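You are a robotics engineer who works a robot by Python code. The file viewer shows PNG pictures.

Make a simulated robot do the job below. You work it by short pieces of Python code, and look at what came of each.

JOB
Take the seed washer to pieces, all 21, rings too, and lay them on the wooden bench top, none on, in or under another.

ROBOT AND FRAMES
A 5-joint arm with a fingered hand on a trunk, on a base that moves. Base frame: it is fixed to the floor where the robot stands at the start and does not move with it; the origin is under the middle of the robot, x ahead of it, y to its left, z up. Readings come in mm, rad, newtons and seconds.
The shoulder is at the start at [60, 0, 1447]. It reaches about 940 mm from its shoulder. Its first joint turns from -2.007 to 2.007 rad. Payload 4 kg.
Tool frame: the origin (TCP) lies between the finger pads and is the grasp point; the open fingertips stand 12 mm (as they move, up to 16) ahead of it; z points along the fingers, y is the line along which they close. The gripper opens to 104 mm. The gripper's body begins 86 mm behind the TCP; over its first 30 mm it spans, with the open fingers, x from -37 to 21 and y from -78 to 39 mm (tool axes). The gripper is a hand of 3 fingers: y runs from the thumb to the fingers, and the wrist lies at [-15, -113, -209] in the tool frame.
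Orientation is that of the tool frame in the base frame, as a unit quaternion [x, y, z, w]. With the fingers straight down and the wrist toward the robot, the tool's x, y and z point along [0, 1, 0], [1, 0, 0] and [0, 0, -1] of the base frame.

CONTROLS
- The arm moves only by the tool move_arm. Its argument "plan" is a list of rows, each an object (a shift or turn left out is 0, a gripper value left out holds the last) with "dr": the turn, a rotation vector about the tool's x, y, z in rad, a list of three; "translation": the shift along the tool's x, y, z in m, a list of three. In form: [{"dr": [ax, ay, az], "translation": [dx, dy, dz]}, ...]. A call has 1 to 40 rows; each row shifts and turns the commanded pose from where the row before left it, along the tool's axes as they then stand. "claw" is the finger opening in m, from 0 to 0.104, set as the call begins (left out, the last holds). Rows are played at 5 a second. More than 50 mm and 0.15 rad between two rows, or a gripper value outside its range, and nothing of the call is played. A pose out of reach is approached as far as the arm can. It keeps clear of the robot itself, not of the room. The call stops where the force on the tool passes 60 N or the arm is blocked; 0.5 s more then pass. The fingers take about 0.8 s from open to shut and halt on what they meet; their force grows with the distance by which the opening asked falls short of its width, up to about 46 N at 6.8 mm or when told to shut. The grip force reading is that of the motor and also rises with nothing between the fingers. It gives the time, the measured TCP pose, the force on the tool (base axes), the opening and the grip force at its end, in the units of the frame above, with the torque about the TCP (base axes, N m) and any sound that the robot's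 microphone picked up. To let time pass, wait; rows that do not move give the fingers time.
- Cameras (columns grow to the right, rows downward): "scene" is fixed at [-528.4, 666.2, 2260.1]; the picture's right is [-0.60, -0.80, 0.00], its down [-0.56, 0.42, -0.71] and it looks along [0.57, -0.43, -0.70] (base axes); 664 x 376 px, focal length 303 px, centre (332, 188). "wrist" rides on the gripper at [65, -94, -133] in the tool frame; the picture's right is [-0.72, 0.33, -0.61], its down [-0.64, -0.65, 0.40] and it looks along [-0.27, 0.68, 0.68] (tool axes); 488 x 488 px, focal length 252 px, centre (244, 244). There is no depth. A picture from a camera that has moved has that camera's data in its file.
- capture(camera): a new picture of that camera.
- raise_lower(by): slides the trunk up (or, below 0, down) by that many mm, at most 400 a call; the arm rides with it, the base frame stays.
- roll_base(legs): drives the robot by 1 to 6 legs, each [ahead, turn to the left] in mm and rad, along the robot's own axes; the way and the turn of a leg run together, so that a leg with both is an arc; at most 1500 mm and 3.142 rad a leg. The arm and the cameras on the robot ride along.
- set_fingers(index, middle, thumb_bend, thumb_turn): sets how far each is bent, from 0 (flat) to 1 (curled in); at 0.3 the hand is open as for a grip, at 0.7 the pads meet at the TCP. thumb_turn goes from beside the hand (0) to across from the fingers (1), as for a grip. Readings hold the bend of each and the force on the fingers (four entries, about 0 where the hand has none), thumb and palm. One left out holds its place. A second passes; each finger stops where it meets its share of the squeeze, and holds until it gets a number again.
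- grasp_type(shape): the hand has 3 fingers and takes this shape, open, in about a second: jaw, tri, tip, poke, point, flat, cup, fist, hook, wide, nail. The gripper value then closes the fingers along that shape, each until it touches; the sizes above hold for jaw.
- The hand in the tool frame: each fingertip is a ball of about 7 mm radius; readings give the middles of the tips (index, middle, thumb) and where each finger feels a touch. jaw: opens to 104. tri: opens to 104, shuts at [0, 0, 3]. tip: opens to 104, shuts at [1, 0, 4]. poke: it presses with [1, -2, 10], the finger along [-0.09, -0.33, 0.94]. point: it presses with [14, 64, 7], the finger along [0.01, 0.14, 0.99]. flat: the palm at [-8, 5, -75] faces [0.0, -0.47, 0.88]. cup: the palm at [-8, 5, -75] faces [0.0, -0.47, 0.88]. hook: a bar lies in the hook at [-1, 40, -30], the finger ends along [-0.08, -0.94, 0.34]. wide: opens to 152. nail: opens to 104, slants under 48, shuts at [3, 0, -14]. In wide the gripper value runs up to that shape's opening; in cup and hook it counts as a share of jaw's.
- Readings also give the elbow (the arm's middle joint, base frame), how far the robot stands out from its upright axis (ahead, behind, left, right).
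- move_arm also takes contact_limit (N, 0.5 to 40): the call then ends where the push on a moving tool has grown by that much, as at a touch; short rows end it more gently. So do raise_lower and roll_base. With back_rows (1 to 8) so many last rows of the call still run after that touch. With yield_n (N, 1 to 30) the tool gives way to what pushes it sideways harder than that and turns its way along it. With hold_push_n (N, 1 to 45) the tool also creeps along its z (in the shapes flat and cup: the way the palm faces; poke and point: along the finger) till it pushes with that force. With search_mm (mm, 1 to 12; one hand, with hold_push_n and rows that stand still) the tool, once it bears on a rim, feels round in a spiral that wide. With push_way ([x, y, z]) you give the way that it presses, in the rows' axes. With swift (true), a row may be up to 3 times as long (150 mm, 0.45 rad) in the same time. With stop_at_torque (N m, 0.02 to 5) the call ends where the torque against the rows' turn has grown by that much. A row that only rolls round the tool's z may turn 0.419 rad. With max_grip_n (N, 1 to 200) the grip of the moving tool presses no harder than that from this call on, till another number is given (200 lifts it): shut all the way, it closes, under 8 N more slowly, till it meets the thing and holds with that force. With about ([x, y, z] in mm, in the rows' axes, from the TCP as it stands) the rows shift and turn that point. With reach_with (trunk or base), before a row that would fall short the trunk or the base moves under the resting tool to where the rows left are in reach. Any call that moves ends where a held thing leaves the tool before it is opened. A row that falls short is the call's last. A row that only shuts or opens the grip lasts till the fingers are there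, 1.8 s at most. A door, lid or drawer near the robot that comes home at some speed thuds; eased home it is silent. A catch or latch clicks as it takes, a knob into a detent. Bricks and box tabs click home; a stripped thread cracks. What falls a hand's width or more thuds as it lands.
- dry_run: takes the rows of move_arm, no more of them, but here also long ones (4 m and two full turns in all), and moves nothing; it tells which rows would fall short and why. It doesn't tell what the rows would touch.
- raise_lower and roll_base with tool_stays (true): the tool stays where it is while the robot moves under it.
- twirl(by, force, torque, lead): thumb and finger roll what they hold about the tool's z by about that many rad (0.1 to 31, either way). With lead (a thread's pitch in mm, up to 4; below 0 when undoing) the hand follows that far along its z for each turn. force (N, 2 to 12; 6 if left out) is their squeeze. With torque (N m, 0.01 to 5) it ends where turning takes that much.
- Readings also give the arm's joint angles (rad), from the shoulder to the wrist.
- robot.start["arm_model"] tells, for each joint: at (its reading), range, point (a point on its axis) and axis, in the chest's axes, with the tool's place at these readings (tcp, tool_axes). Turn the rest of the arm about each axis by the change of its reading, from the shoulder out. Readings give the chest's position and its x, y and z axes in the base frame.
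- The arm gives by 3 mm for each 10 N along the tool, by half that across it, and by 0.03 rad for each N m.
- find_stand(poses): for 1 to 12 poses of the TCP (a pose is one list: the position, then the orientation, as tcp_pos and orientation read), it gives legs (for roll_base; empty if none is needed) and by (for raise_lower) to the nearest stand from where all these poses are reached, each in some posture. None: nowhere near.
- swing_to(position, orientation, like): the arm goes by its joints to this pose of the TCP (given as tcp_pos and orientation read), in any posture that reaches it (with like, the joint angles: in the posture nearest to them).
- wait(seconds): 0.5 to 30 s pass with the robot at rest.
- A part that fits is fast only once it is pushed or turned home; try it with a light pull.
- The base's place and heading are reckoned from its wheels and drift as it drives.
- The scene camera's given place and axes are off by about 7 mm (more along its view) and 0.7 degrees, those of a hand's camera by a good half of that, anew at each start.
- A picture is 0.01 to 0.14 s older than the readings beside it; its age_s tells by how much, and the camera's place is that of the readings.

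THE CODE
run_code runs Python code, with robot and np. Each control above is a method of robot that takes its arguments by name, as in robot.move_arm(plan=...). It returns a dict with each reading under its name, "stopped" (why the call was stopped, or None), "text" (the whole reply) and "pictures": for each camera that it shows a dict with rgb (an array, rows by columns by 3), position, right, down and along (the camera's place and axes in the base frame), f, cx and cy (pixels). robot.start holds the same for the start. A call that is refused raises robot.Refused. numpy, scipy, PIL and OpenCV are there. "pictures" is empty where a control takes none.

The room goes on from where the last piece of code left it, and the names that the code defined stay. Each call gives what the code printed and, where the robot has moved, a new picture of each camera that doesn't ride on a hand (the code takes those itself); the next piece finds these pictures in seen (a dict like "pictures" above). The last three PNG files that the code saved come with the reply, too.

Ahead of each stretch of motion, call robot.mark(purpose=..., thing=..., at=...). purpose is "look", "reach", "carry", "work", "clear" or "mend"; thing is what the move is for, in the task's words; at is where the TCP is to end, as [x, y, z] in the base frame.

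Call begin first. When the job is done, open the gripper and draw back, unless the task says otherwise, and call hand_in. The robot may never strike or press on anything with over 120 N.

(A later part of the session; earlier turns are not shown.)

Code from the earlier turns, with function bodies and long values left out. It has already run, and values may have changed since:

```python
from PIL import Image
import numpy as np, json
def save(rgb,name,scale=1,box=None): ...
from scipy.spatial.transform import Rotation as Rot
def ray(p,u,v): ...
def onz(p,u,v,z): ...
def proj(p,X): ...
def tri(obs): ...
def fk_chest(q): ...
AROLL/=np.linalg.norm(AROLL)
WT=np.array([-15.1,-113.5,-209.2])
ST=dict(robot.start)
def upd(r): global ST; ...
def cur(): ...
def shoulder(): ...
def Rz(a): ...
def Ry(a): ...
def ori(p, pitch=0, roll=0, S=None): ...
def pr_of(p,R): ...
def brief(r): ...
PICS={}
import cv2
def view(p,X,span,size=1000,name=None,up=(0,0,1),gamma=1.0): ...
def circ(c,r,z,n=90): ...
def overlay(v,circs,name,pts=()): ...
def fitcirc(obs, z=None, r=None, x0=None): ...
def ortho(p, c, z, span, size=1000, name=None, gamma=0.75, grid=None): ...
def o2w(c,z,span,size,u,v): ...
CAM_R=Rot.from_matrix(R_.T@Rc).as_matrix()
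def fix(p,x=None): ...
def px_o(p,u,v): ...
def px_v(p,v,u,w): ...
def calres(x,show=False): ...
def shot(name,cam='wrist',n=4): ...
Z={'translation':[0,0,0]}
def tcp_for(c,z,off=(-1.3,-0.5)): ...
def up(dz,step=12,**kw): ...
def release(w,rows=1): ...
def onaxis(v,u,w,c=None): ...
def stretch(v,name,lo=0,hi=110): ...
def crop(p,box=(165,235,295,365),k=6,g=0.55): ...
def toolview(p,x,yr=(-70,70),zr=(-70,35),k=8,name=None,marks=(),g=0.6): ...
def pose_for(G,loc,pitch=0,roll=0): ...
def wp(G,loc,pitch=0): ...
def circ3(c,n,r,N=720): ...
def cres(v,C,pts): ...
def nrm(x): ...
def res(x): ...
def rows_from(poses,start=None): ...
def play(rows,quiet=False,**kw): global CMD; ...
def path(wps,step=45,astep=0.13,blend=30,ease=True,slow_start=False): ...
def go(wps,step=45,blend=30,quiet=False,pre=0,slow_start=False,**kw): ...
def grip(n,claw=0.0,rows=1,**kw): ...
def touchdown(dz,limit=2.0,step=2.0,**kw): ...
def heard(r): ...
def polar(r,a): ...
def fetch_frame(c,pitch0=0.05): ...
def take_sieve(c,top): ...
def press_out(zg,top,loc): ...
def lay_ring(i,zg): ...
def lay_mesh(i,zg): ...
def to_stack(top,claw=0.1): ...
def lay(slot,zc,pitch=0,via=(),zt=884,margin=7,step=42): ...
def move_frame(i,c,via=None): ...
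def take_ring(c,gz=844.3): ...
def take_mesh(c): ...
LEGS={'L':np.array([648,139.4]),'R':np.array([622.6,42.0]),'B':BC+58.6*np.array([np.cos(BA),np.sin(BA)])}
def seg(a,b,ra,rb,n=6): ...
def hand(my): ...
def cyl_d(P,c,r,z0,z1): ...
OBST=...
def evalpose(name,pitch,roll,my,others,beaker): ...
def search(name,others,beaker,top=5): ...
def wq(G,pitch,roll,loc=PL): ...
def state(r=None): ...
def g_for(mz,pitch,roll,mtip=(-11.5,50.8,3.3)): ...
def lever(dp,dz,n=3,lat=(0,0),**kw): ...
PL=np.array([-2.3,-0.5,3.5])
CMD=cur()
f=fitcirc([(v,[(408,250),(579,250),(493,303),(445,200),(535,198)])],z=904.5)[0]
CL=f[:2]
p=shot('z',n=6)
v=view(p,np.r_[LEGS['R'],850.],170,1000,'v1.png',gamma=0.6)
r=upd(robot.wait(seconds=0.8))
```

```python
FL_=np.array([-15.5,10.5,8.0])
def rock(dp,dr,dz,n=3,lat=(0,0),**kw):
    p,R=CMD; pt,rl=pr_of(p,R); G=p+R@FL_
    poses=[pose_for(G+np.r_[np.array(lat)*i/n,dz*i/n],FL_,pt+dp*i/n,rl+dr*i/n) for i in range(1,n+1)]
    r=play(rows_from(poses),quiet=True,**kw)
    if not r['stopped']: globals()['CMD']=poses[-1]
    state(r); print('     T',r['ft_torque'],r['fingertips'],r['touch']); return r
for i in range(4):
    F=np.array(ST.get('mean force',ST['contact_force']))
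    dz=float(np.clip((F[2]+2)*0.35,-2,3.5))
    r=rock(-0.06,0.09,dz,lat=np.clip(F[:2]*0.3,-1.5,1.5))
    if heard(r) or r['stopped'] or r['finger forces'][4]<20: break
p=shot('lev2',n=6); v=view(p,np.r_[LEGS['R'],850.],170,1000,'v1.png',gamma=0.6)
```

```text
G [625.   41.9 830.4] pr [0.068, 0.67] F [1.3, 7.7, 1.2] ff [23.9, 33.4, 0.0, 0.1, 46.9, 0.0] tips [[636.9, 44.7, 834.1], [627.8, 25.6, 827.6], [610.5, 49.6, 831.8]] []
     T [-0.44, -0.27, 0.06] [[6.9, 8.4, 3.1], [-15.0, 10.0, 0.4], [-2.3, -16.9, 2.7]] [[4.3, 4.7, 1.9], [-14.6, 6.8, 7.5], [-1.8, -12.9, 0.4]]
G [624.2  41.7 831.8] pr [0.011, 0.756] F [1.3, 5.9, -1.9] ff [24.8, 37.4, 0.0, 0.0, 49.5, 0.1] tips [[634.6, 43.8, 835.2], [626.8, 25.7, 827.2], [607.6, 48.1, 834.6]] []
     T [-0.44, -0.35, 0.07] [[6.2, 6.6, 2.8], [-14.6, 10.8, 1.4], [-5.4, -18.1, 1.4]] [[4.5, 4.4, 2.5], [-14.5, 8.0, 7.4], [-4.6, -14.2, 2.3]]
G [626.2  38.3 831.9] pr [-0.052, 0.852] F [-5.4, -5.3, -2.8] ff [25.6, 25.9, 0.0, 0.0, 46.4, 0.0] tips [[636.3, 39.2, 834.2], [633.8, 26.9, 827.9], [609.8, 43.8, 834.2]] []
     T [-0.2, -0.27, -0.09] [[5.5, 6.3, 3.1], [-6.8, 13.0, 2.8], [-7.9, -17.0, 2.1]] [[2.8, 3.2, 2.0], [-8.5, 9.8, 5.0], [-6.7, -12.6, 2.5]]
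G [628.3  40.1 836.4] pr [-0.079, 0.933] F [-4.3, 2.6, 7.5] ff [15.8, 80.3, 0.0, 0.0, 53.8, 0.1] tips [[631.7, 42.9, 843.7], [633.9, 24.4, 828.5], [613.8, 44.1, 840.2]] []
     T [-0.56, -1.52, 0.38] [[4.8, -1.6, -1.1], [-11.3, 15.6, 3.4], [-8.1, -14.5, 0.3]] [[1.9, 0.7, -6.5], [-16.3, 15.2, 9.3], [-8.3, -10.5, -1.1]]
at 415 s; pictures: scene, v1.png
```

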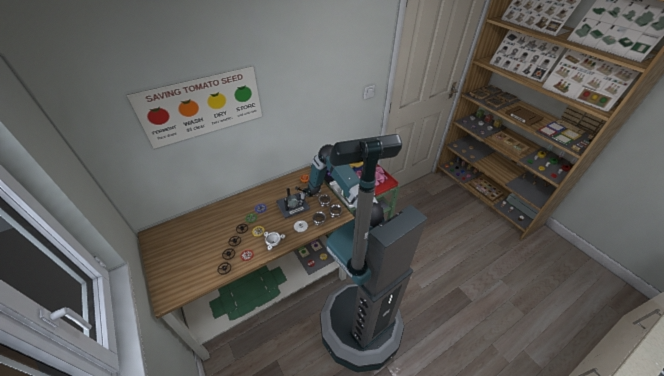

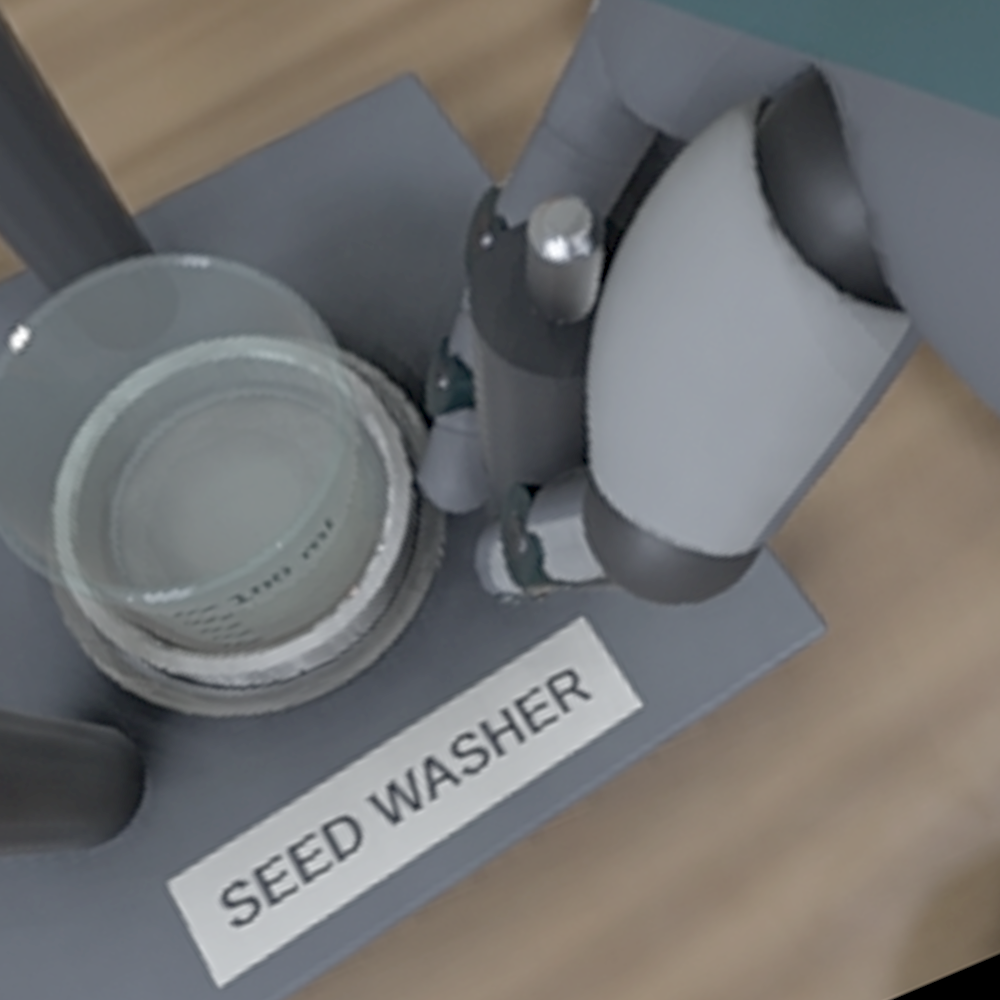

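```python
r=robot.wait(seconds=0.5)
print(r['text'])
```

```text
time_s: 415.4
tcp_pos: [629.7, 39.7, 840.5]
orientation: [0.891, 0.372, 0.157, -0.206]
contact_force: [-3.9, 1.5, 5.7]
mean force: [-3.8, 1.34, 6.12]
ft_torque: [-0.55, -1.44, 0.41]
gripper_width: 10.3
grip_force: 46.3
shape: jaw
bend: [0.74, 0.63, 0.62, 1.0]
finger forces: [16.5, 77.9, 0.1, 0.0, 53.0, 0.0]
fingertips: [[4.8, -1.6, -1.1], [-12.5, 17.6, 3.4], [-7.2, -13.7, 2.0]]
touch: [[2.0, 1.2, -5.8], [-15.5, 15.2, 8.5], [-6.8, -10.4, -2.8]]
joint angles: [-0.003, 1.047, 0.0, 1.798, 0.0, -0.272, 0.932]
elbow: [372.2, 0.7, 1371.7]
trunk travel left (down, up): [-748.0, 242.0]
robot x, y, heading: [-3.3, -3.2, 0.001]
stands out: [664.0, 286.0, 326.0, 326.0]
chest position: [-1.5, 0.7, 1234.1]
chest axes: [[1.0, -0.0002, 0.0009], [0.0002, 1.0, -0.0002], [-0.0009, 0.0002, 1.0]]
at 415 s; pictures: scene
```

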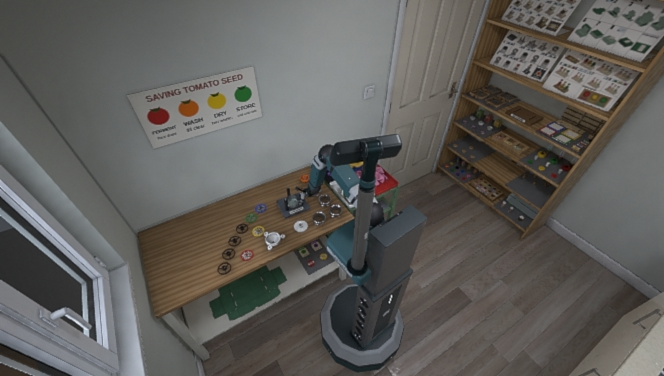

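```python
pw=shot('lev3','wrist',6)
ps=shot('lev3s','scene',8)
Image.fromarray(cv2.resize((255*(pw['rgb']/255.)**0.75).astype(np.uint8),(1100,1100),interpolation=cv2.INTER_CUBIC)).save('a.png')
view(ps,(660,84,850),340,1000,'b.png',gamma=0.75)
print(list(PICS.keys()))
print(pw['position'],pw['along'])
```

```text
['a', 'b', 'c', 'd', 's', 'e', 'f', 'g', 'h', 'i', 'j', 'k', 'l', 'm', 'n', 'o', 'p', 'q', 'r', 'r2', 'r3', 'r4', 'r5', 'r6', 't', 'u', 'v', 'w', 'x', 'y', 'z', 'fr4', 'hold', 'legs', 'pull1', 'pre', 't0', 't1', 'R0', 'lev0', 'lev1', 'lev2', 'lev3', 'lev3s']
[ 583.9   75.4 1009.4] [ 0.4 -0.3 -0.9]
at 415 s; pictures: a.png, b.png
```

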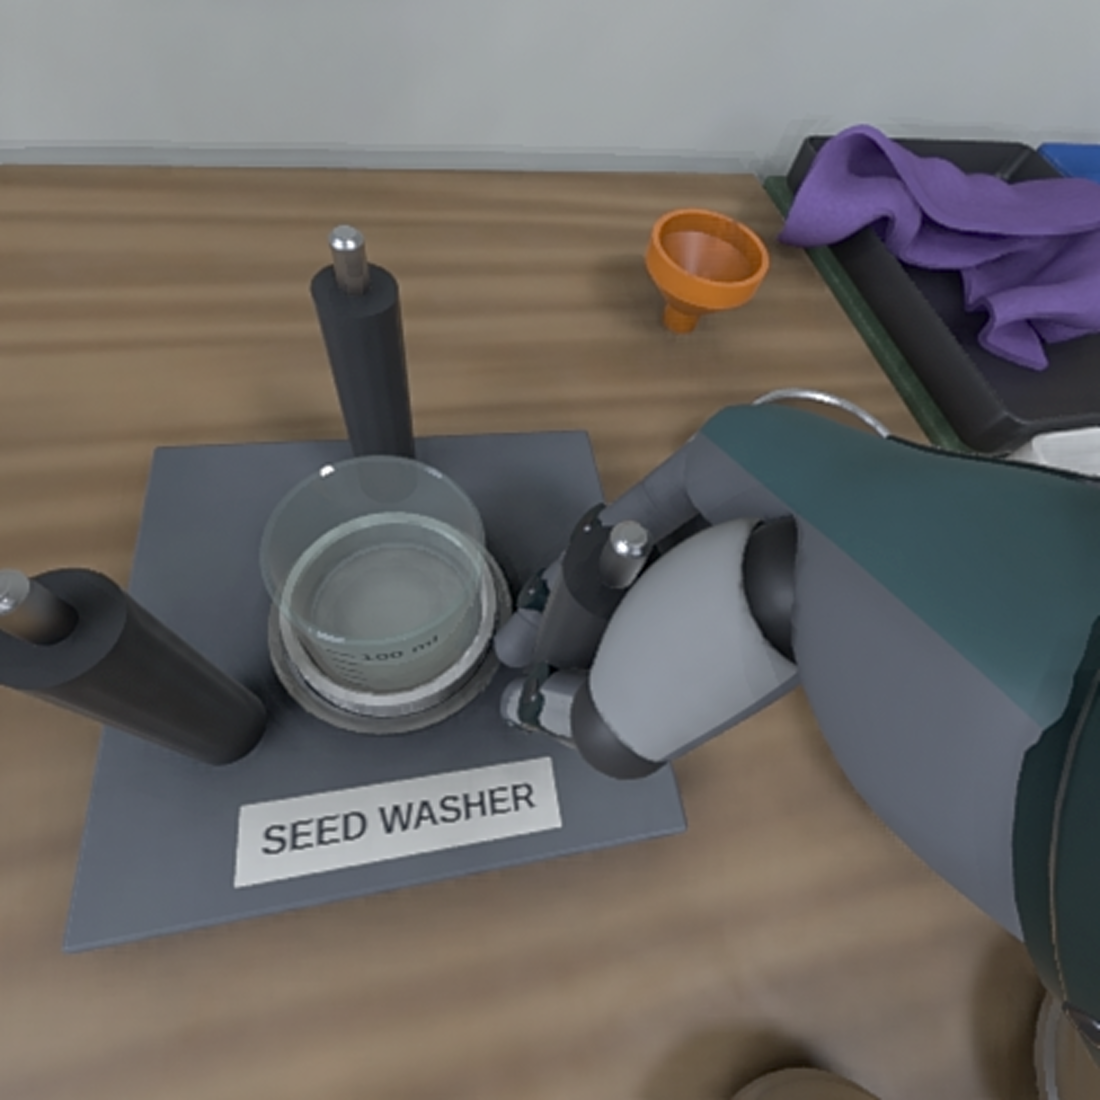

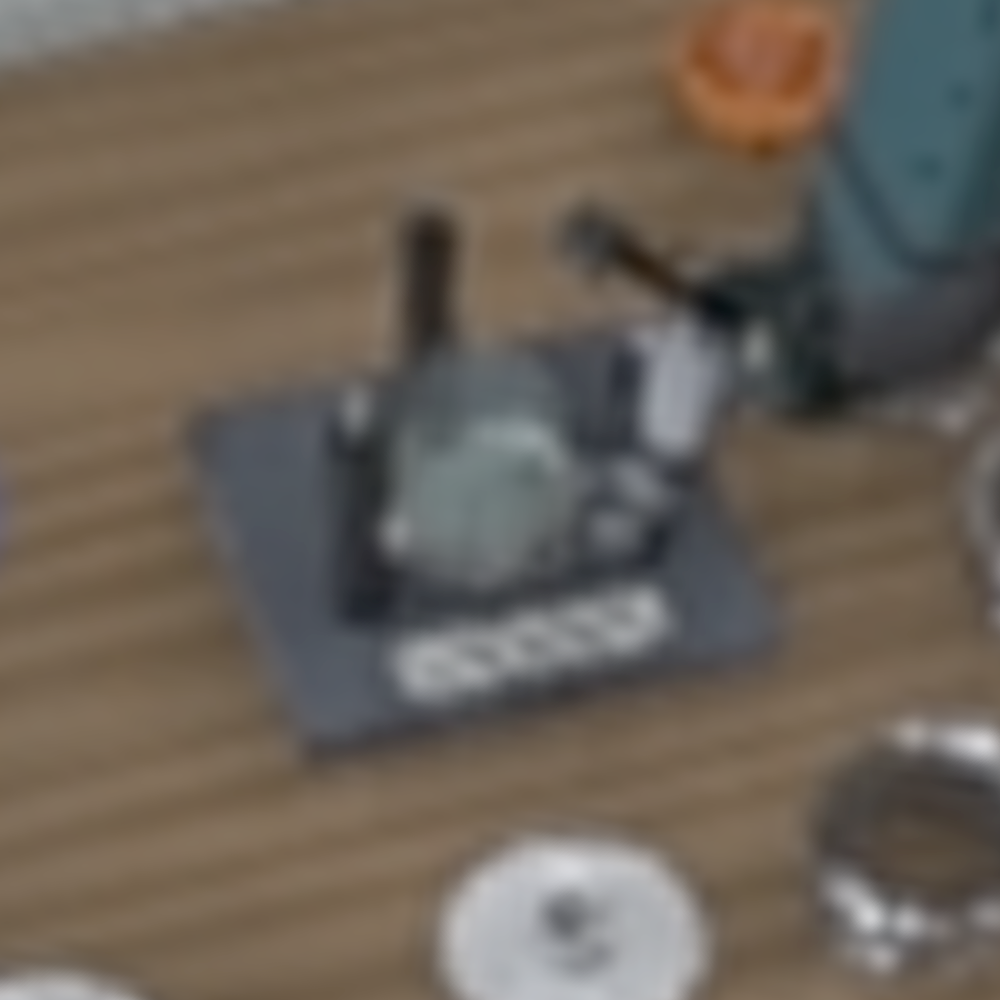

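```python
def big(name,fn,g=0.7,S=1100):
    Image.fromarray(cv2.resize((255*(PICS[name]['rgb']/255.)**g).astype(np.uint8),(S,S),interpolation=cv2.INTER_CUBIC)).save(fn)
big('R0','a.png'); big('lev1','b.png'); big('legs','c.png')
np.set_printoptions(precision=3,suppress=True)
for n in ('legs','R0','lev0','lev1','lev2','lev3'): print(n,PICS[n]['position'],PICS[n]['along'])
```

```text
legs [ 540.464  178.235 1082.735] [ 0.725 -0.132 -0.676]
R0 [ 527.656   86.434 1096.153] [ 0.64  -0.293 -0.711]
lev0 [522.411  88.691 979.627] [ 0.643 -0.298 -0.706]
lev1 [551.511  85.736 995.774] [ 0.528 -0.303 -0.794]
lev2 [ 583.953   75.6   1007.479] [ 0.395 -0.276 -0.876]
lev3 [ 583.948   75.376 1009.362] [ 0.399 -0.275 -0.875]
at 415 s; pictures: a.png, b.png, c.png
```

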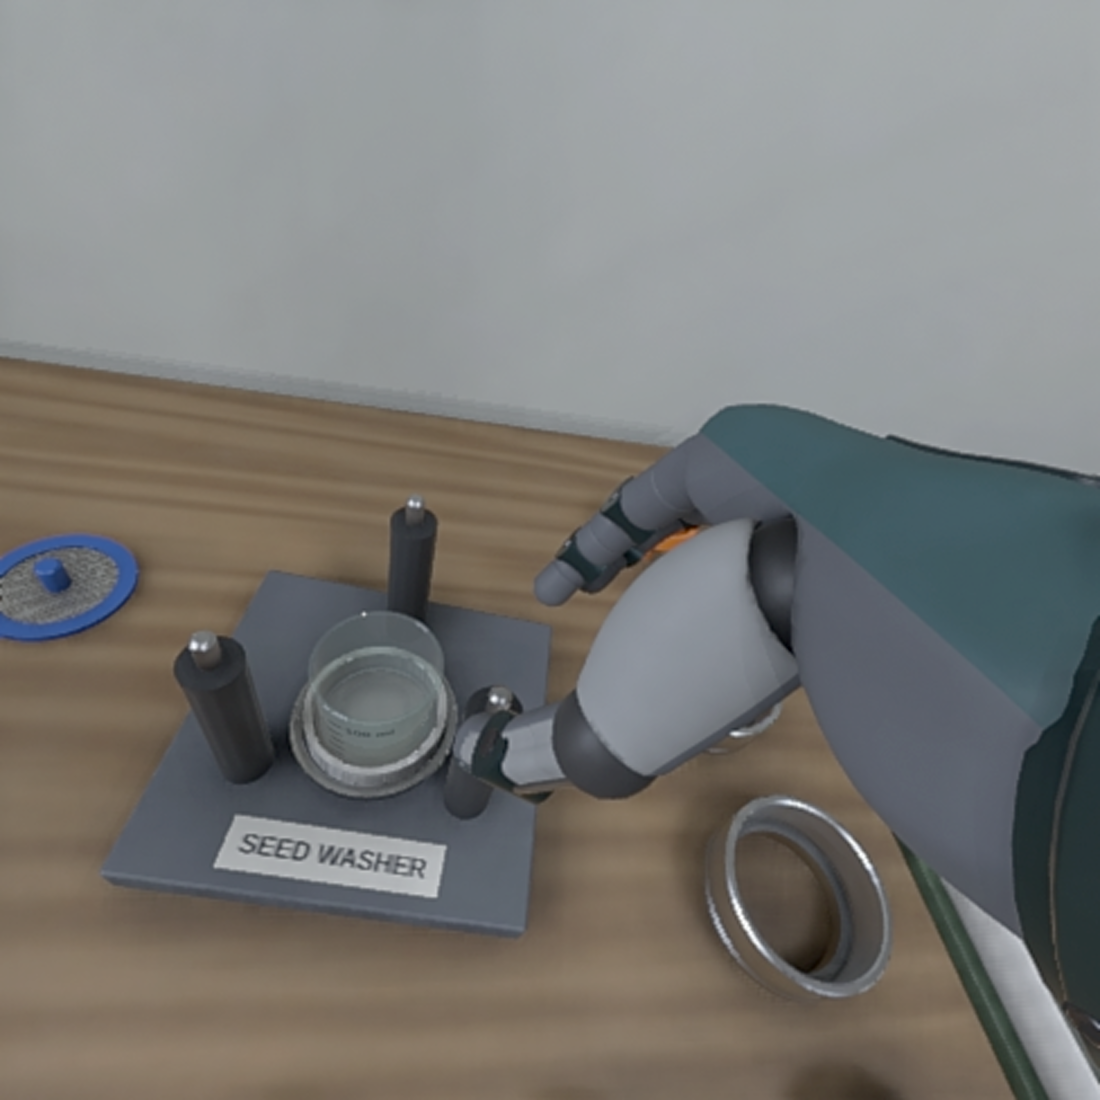

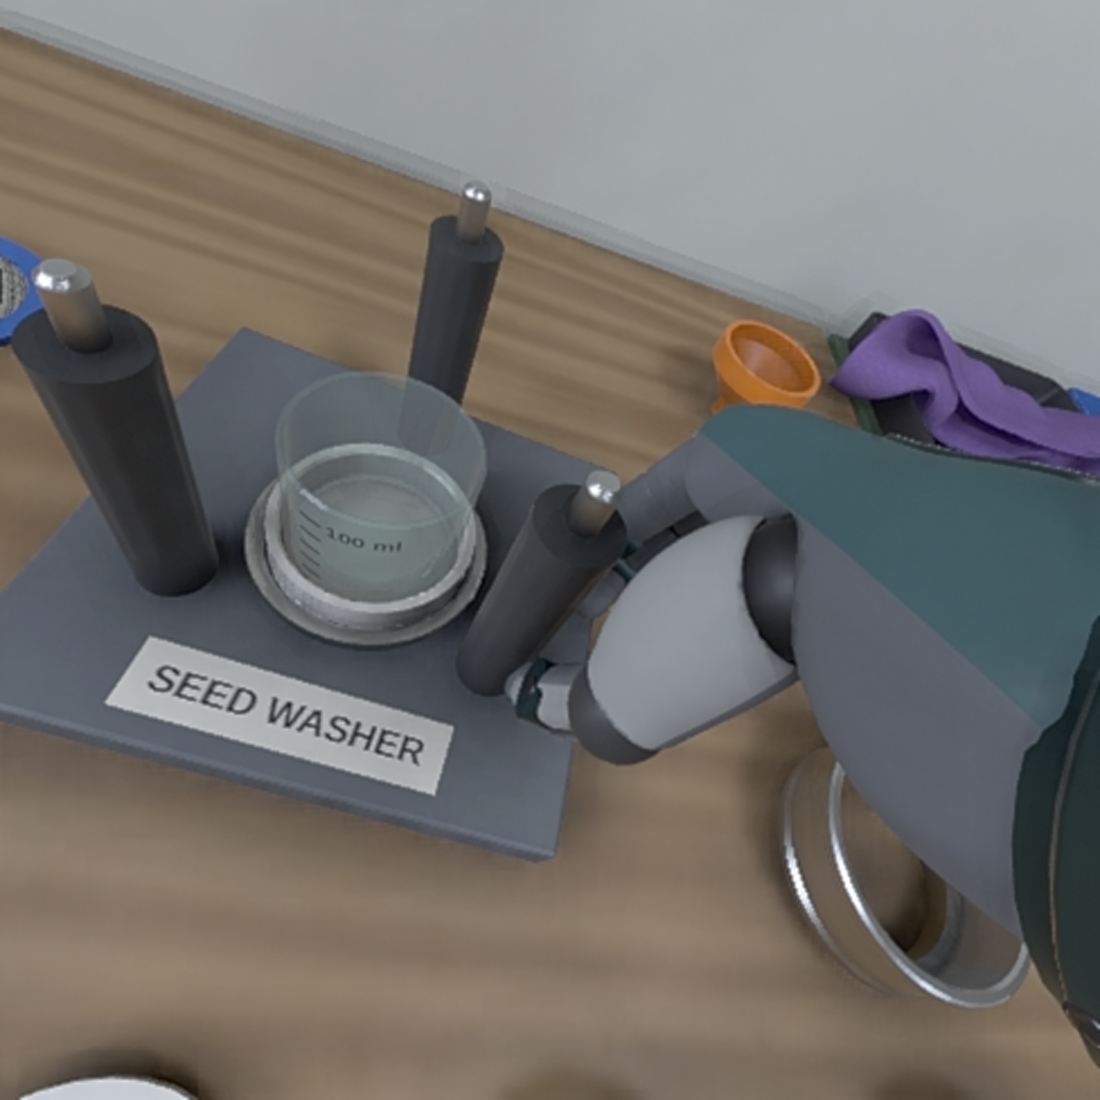

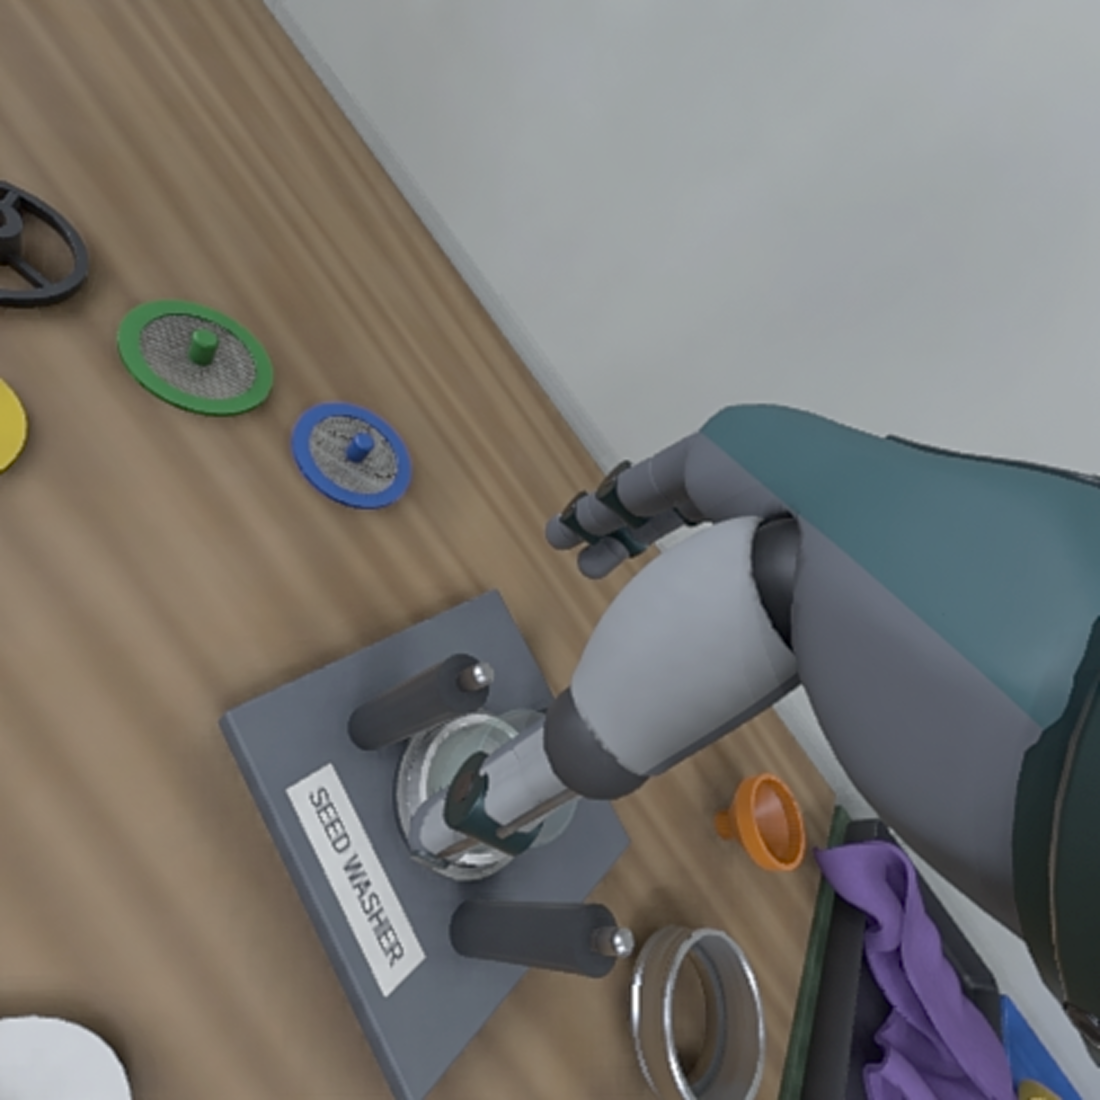

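```python
from scipy.optimize import least_squares
k=488/1100
# model: base frame, x to back, y to left, origin at centre on the top face
def model(a,b,h=100,rr=58.6,cx=0):
    return dict(FL=(-a,b,0),FR=(-a,-b,0),BL=(a,b,0),BR=(a,-b,0),
      pL=(cx-rr/2,rr*.866,h),pR=(cx-rr/2,-rr*.866,h),pB=(cx+rr,0,h))
obs={'R0':dict(FL=(104,872),FR=(524,929),BL=(269,572),BR=(551,626),pL=(203,641),pR=(499,696),pB=(415,502)),
 'lev1':dict(FR=(555,853),BL=(244,327),pL=(61,272),pR=(602,482),pB=(477,189)),
 'lev3':dict(FL=(64,947),FR=(686,828),BL=(156,448),BR=(588,432),pL=(5,588),pR=(629,537),pB=(346,236))}
def res(x,names,skip=()):
    a,b,h,rr,cx=x[:5]; M=model(a,b,h,rr,cx); out=[]
    for i,n in enumerate(names):
        t=x[5+6*i:8+6*i]; R=Rot.from_rotvec(x[8+6*i:11+6*i]).as_matrix()
        for kx,uv in obs[n].items():
            if (n,kx) in skip: continue
            out+=list(proj(PICS[n],t+R@np.array(M[kx]))/k-np.array(uv))
    out+=[(x[7]-821)*5,(a-80)*.05]
    return np.array(out)
names=['R0','lev1','lev3']
x0=np.r_[82,78,100,58.6,0,np.tile([661,84,821,0,0,-.25],3)]
s=least_squares(res,x0,args=(names,(('lev3','pR'),)))
print(s.x[:5]); print(s.x[5:].reshape(3,6)); print(np.round(res(s.x,names),1))
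```

```text
[77.01  82.639 95.604 57.672  2.524]
[[658.716  84.556 821.     -0.011  -0.006  -0.263]
 [658.901  84.515 821.933  -0.014  -0.     -0.259]
 [656.528  76.566 823.825  -0.003   0.011  -0.164]]
[-0.6 -0.2 -0.  -0.6  0.6 -0.  -0.   0.9 -0.2  1.2  0.1 -0.6  0.4 -0.6
 -1.   0.9 -0.5 -0.2  0.4  1.   0.2 -1.1  0.3 -0.9  0.2  0.   0.1 -0.8
 -0.2  0.1 -0.  -0.7 -1.  -0.2  0.6  1.   1.4  1.2 -0.  -0.1]
at 415 s; pictures: none, as the robot has not moved
```

```python
p,R=cur()
xs=s.x; t=xs[17:20]; Rb=Rot.from_rotvec(xs[20:23]).as_matrix(); M=model(*xs[:5])
for kx in ('pL','pR','pB'): print(kx,t+Rb@np.array(M[kx]))
top=t+Rb@np.array(M['pR']); 
print('down in tool',R.T@[0,0,-1])
for z in (821,830,840,860,880,904,921): print(z,R.T@(np.r_[top[:2],z]-p))
for nm,tp,tc in zip(('index','middle','thumb'),ST['fingertips'],ST['touch']): print(nm,p+R@tp,p+R@tc)
print('CMD',CMD[0],pr_of(*CMD),'cur',p,pr_of(p,R))
print(AROLL,WT)
print(robot.start['arm_model'])
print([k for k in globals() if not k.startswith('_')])
```

```text
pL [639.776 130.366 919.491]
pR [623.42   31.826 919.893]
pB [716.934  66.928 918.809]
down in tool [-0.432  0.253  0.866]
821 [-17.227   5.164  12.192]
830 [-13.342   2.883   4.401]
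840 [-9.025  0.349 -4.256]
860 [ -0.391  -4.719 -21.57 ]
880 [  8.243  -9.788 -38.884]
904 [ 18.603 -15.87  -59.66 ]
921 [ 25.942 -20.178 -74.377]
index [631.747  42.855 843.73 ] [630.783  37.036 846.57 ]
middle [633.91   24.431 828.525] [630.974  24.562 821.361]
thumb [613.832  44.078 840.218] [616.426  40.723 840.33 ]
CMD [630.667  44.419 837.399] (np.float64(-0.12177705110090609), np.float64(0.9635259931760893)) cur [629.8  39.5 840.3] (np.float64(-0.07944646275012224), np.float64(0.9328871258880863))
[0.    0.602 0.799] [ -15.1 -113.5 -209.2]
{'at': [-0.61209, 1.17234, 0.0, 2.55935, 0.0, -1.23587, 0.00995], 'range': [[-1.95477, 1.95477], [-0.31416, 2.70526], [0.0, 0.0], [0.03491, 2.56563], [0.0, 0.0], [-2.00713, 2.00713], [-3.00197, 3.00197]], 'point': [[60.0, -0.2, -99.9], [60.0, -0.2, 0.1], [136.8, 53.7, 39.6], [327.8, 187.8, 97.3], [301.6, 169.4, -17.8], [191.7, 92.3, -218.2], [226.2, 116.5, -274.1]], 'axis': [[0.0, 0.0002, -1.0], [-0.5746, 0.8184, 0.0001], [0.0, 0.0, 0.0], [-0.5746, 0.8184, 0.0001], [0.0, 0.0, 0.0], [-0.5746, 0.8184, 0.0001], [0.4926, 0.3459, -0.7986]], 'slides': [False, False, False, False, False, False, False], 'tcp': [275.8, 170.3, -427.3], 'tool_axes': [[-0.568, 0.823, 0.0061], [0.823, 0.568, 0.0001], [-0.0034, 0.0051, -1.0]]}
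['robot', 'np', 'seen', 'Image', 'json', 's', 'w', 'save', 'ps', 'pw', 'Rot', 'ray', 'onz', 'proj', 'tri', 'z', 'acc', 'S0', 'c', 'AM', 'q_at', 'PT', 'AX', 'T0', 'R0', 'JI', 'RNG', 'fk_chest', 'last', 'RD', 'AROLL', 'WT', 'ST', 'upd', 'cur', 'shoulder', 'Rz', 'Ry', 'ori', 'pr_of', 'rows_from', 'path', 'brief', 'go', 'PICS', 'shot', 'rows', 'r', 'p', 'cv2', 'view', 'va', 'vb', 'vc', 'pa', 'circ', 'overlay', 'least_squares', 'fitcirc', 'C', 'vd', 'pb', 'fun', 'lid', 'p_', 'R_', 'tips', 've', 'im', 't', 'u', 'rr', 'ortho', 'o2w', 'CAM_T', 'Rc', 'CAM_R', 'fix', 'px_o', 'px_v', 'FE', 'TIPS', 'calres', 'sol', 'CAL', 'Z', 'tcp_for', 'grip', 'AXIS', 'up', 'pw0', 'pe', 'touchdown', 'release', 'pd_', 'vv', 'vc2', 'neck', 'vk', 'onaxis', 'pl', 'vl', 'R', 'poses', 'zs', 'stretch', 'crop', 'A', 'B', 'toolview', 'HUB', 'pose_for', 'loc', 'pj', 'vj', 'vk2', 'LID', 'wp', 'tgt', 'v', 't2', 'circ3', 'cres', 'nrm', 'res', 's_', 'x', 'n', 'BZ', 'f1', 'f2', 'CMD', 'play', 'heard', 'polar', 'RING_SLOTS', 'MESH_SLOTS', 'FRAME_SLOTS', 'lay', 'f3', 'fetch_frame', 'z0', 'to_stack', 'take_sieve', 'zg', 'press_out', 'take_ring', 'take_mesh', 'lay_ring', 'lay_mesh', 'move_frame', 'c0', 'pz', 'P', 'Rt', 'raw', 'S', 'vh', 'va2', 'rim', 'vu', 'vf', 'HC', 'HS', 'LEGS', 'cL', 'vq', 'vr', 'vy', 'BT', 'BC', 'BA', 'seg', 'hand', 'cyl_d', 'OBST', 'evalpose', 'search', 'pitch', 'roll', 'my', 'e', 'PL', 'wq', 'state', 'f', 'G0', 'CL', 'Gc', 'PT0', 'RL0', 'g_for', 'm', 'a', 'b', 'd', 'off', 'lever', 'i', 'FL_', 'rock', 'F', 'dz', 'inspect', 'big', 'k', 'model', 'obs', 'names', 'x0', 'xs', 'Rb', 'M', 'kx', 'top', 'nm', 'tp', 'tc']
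at 415 s; pictures: none, as the robot has not moved
```

```python
big('t0','a.png'); big('t1','b.png')
view(PICS['lev3'],(657,77,835),130,1000,'c.png',gamma=0.7)
for n in ('pre','t0','t1','pull1'): 
    q=PICS[n]['raw']; Rc_=np.stack([q['right'],q['down'],q['along']],1); Rt_=Rc_@CAM_R.T; pp=q['position']-Rt_@np.array([65,-94,-133.]); print(n,pp,pr_of(pp,Rt_))
for n in ('R0','lev0','lev1','lev2'): 
    q=PICS[n]['raw']; Rc_=np.stack([q['right'],q['down'],q['along']],1); Rt_=Rc_@CAM_R.T; pp=q['position']-Rt_@np.array([65,-94,-133.]); print(n,pp,pr_of(pp,Rt_))
```

```text
pre [651.011 139.795 900.202] (np.float64(0.0023242379439099015), np.float64(0.0054209657569317775))
t0 [649.377 139.133 898.61 ] (np.float64(0.0043951233092536235), np.float64(0.0013896612535824963))
t1 [649.263 139.146 898.596] (np.float64(0.00424243873577812), np.float64(0.0012858432801483714))
pull1 [653.088 137.705 903.532] (np.float64(0.00580274276830095), np.float64(0.004149457690000165))
R0 [618.723  41.085 950.296] (np.float64(0.15509045619907913), np.float64(0.695608461808447))
lev0 [613.261  39.716 834.818] (np.float64(0.1319506433799057), np.float64(0.6042845133650747))
lev1 [619.086  35.304 839.226] (np.float64(-0.026295584559862584), np.float64(0.5795585629567853))
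lev2 [629.847  40.387 839.321] (np.float64(-0.07996740056257678), np.float64(0.9388442897028256))
at 415 s; pictures: a.png, b.png, c.png
```

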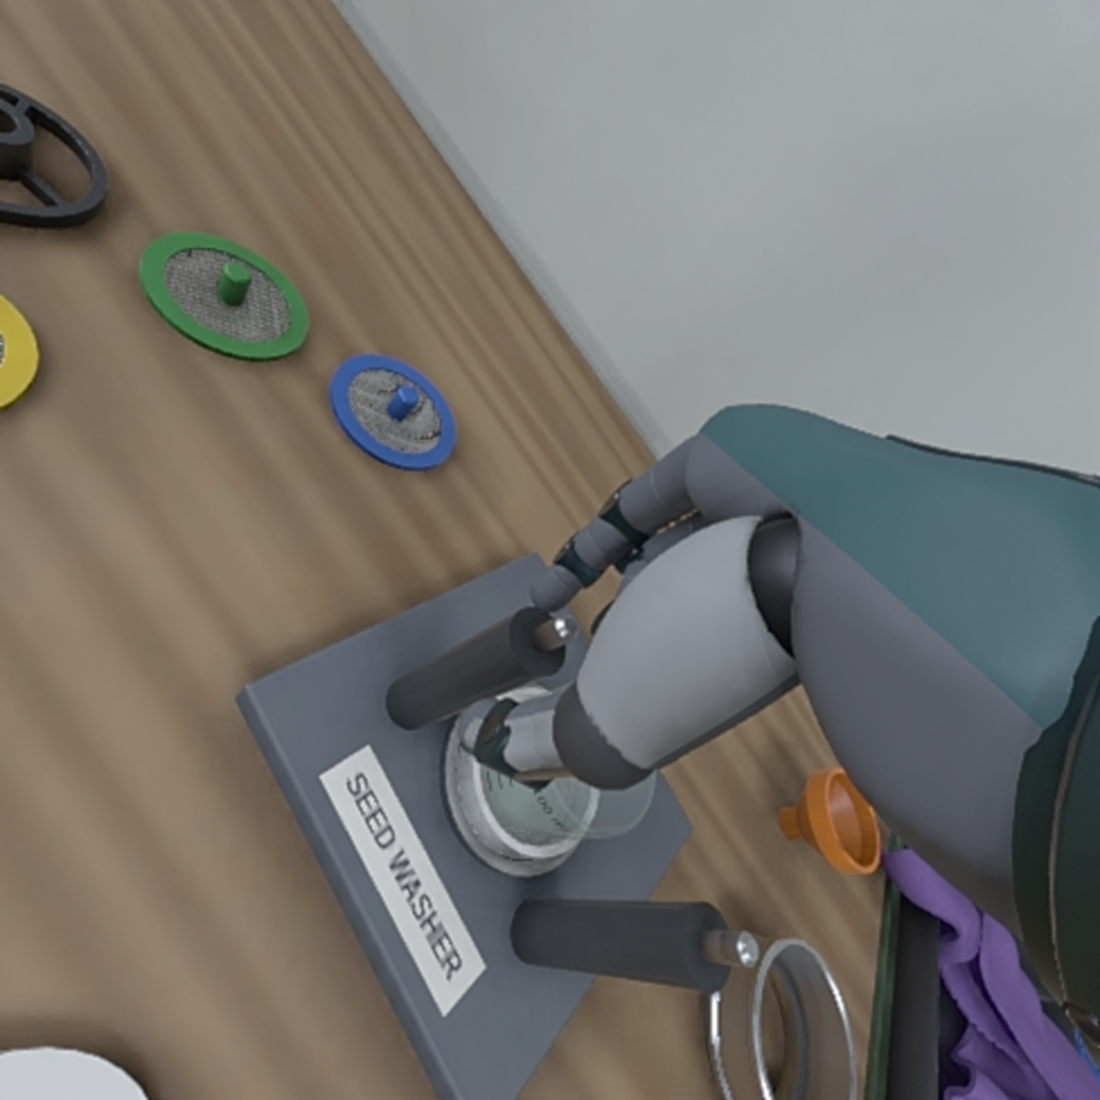

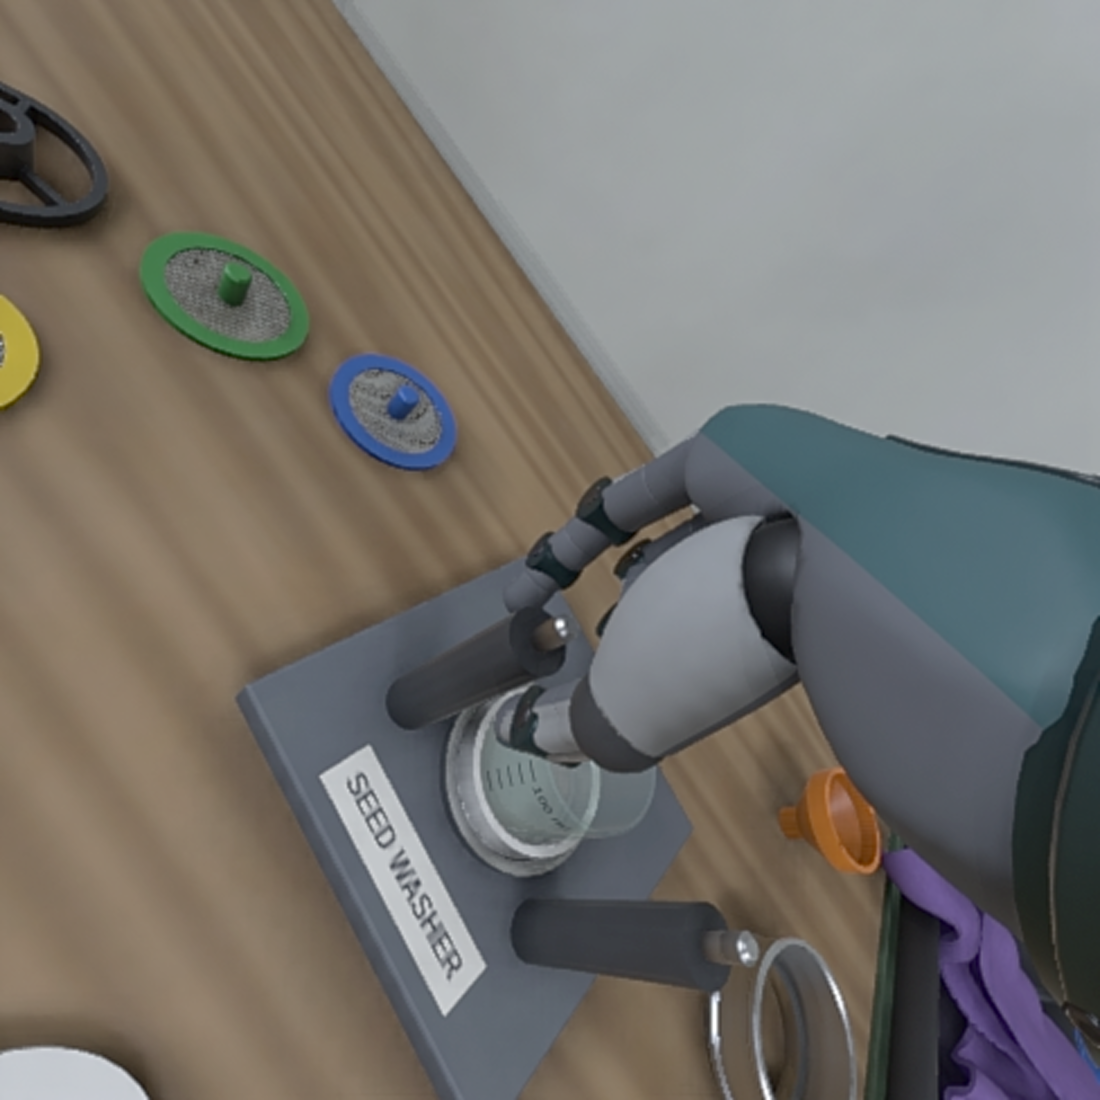

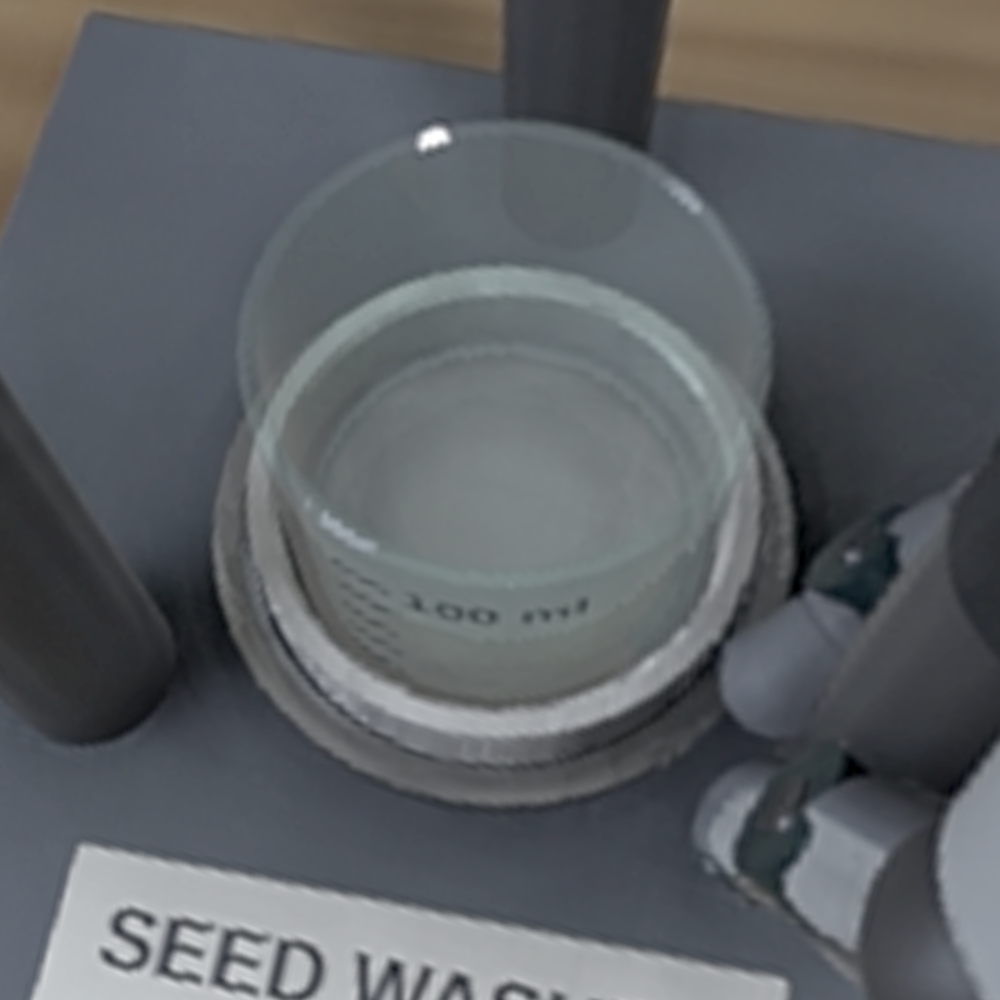

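```python
LEGS={'L':np.array([639.3,130.6]),'R':np.array([622.3,32.2]),'B':np.array([716.4,67.2])}; BC=np.array([659.3,76.7]); BA=-0.164; BT=821.
def hand2(w):
    S=[];tag=[]
    def add(L,t): S.extend(L); tag.extend([t]*len(L))
    y=w/2+6.5; f=(y-17)/42
    t1=(0,-31-27*f,-20-2*f); t2=(0,-40-12*f,-48-2*f)
    add(seg((0,-y,3),t1,7.5,10),'th'); add(seg(t1,t2,10,14),'b'); add(seg(t2,(0,-38,-85),15,22),'b')
    for x,t,xk,zk in ((6,'ix',10,-72),(-11,'mi',-15,-78)):
        dip=(x,32+30*f,-5-9*f); pip=(x*1.15,44+19*f,-28-11*f)
        add(seg((x,y,4),dip,7,8.5),t); add(seg(dip,pip,8.5,9.5),'b'); add(seg(pip,(xk,38,zk),9.5,12),'b')
    for x in (-12,0): add(seg((x,25,-88),(x,-45,-108),22,24),'b')
    add(seg((-12,-30,-112),(-15,-113,-209),32,45,8),'b'); add([np.array([65,-94,-133,26.])],'b'); add(seg((10,-70,-140),(65,-94,-133),15,15),'b')
    return np.array(S),np.array(tag)
def clear(p,R,w,legs='LRB',beaker=True):
    S,tag=hand2(w); P=p+S[:,:3]@R.T; rad=S[:,3]; o={}
    for n in legs: o[n]=min((cyl_d(P,LEGS[n],11,BT,904.5)-rad).min(),(cyl_d(P,LEGS[n],4,BT,921)-rad).min())
    if beaker: o['bk']=min((cyl_d(P,BC,28,BT,876)-rad).min(),(cyl_d(P,BC,34,BT,835)-rad).min())
    o['ob']=min((cyl_d(P,*q)-rad).min() for q in OBST); o['fl']=(P[:,2]-rad).min()-BT
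    return {k:round(float(v),1) for k,v in o.items()}
print(clear(*cur(),22))
cR=LEGS['R']
for G,pt,rl in (((626,37,842),-0.02,0.85),((624,34,850),0.0,0.75),((622.3,32.2,865),-0.05,0.6),((622.3,32.2,880),-0.15,0.42),((622.3,32.2,890),-0.2,0.3),((622.3,32.2,890),-0.2,-0.3)):
    print(G,pt,rl,clear(*pose_for(G,PL,pt,rl),46))
```

```text
{'L': 62.9, 'R': -2.2, 'B': 56.6, 'bk': 3.6, 'ob': 54.2, 'fl': -0.3}
(626, 37, 842) -0.02 0.85 {'L': 64.0, 'R': 8.1, 'B': 57.0, 'bk': 11.9, 'ob': 52.6, 'fl': 4.4}
(624, 34, 850) 0.0 0.75 {'L': 69.4, 'R': 10.0, 'B': 57.8, 'bk': 16.8, 'ob': 57.9, 'fl': 14.1}
(622.3, 32.2, 865) -0.05 0.6 {'L': 74.8, 'R': 10.2, 'B': 54.6, 'bk': 16.5, 'ob': 70.6, 'fl': 29.9}
(622.3, 32.2, 880) -0.15 0.42 {'L': 78.8, 'R': 9.9, 'B': 44.7, 'bk': 11.7, 'ob': 83.5, 'fl': 44.4}
(622.3, 32.2, 890) -0.2 0.3 {'L': 80.0, 'R': 9.7, 'B': 38.1, 'bk': 10.6, 'ob': 91.7, 'fl': 54.0}
(622.3, 32.2, 890) -0.2 -0.3 {'L': 55.3, 'R': 9.9, 'B': 25.1, 'bk': -0.5, 'ob': 103.6, 'fl': 54.0}
at 415 s; pictures: none, as the robot has not moved
```

```python
robot.mark(purpose='reach',thing='right leg, near its top',at=[622,32,895])
r=play(rows_from([pose_for((627.5,39,839),PL,-0.07,0.92),pose_for((627,37.5,841),PL,-0.04,0.88),pose_for((626,36.5,842.5),PL,-0.02,0.85)]),claw=0.044,quiet=True); state(r)
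r=go([wq((624,34,850),0,0.75),wq((622.3,32.2,865),-0.05,0.6),wq((622.3,32.2,880),-0.12,0.42),wq((622.3,32.2,892),-0.15,0.25)],step=25,blend=12,quiet=True); state(r)
p=shot('tw0'); big('tw0','a.png')
```

```text
G [625.014  36.863 843.2  ] pr [-0.021, 0.849] F [-0.4, 0.4, 0.1] ff [0.0, 0.0, 0.1, 0.1, 0.0, 0.0] tips [[653.1, 25.6, 840.3], [642.7, 13.9, 833.6], [603.2, 55.4, 849.8]] []
G [622.196  29.546 891.083] pr [-0.146, 0.245] F [0.6, 0.0, -0.1] ff [0.0, 0.1, 0.0, 0.0, 0.0, 0.0] tips [[652.0, 32.7, 886.0], [648.9, 16.0, 884.9], [594.2, 36.6, 896.5]] []
at 419 s; pictures: scene, a.png
```

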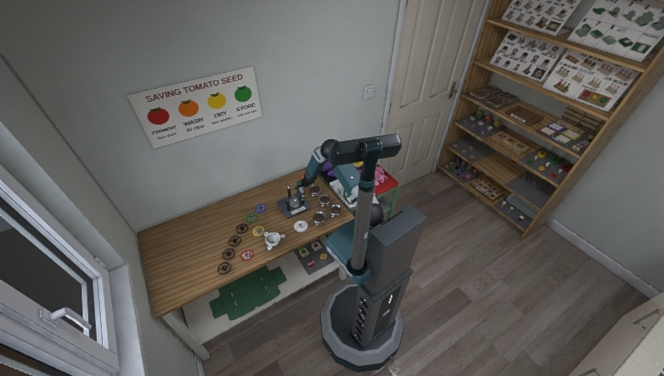

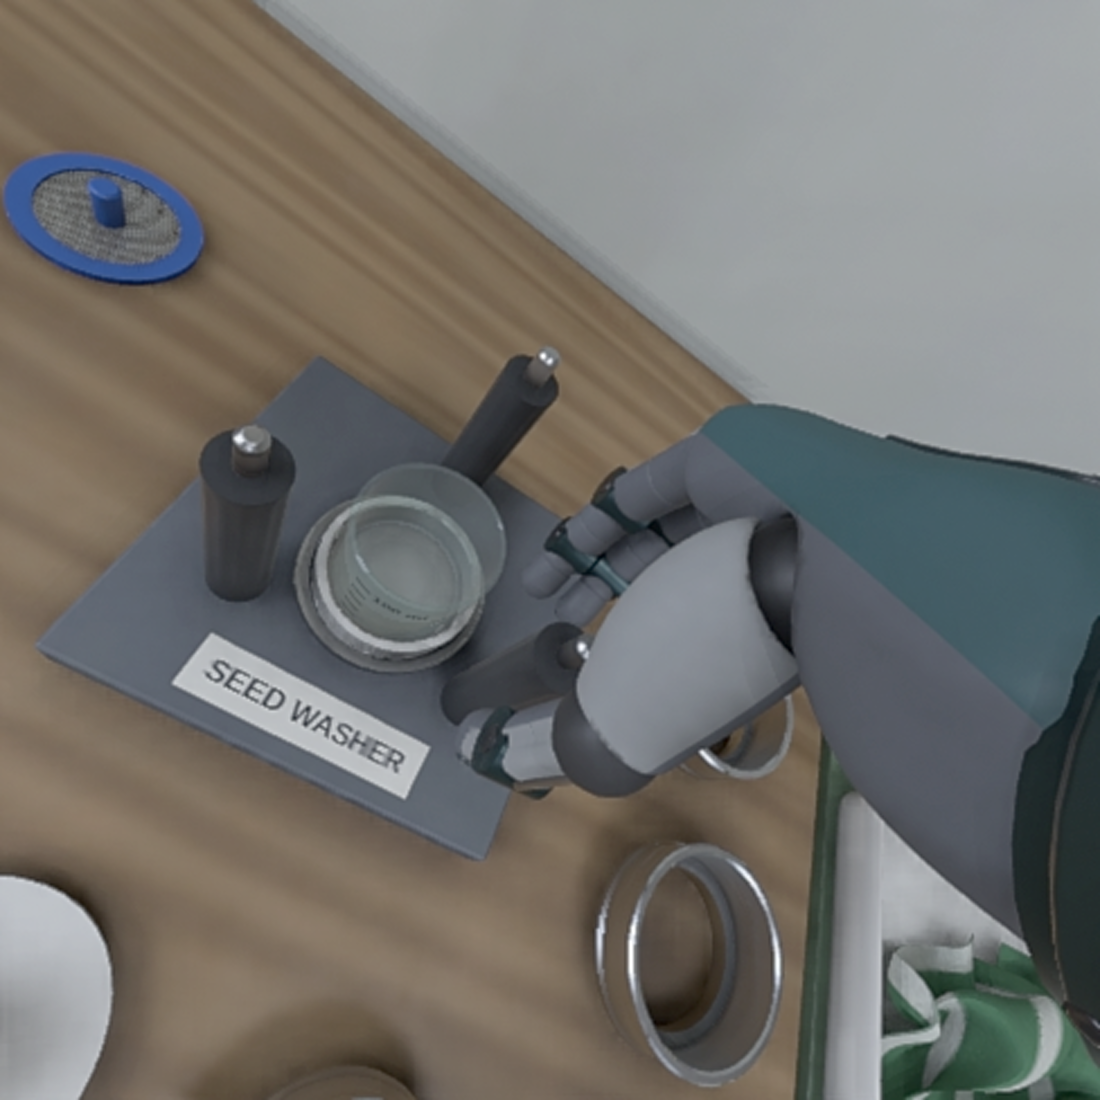

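```python
obs['tw0']=dict(FL=(37,645),FR=(483,856),BL=(320,356),pL=(251,437),pR=(584,648),pB=(549,356))
def fitbase(n,x5=xs[:5],z=None):
    M=model(*x5)
    def f(x):
        t=x[:3]; R=Rz(x[3]); out=[]
        for kx,uv in obs[n].items(): out+=list(proj(PICS[n],t+R@np.array(M[kx]))/k-np.array(uv))
        return out
    s=least_squares(f,[657,77,821,-.16]); t=s.x[:3]; R=Rz(s.x[3])
    print(s.x,np.round(s.fun,1)); 
    for kx in M: print(kx,t+R@np.array(M[kx]))
    return s.x
fitbase('tw0')
for kx in ('pL','pR','pB'): print(kx,onz(PICS['tw0'],*(np.array(obs['tw0'][kx])*k),919) if onz.__code__.co_argcount==4 else onz(PICS['tw0'],np.array(obs['tw0'][kx])*k,919))
print(CMD[0]+CMD[1]@PL, cur()[0]+cur()[1]@PL)
```

```text
[652.623  70.575 821.05   -0.103] [-1.5 -1.7 -1.7  2.6 -3.3  1.8  2.6  0.5  2.2 -3.3 -1.   1.5]
FL [584.533 160.706 821.05 ]
FR [567.511  -3.693 821.05 ]
BL [737.735 144.844 821.05 ]
BR [720.713 -19.556 821.05 ]
pL [631.594 122.964 916.655]
pR [621.306  23.607 916.655]
pB [712.498  64.376 916.655]
pL [630.079 122.911 919.   ]
pR [618.979  25.219 919.   ]
pB [710.667  64.728 919.   ]
[621.578  29.562 891.517] [622.196  29.546 891.083]
at 419 s; pictures: none, as the robot has not moved
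```

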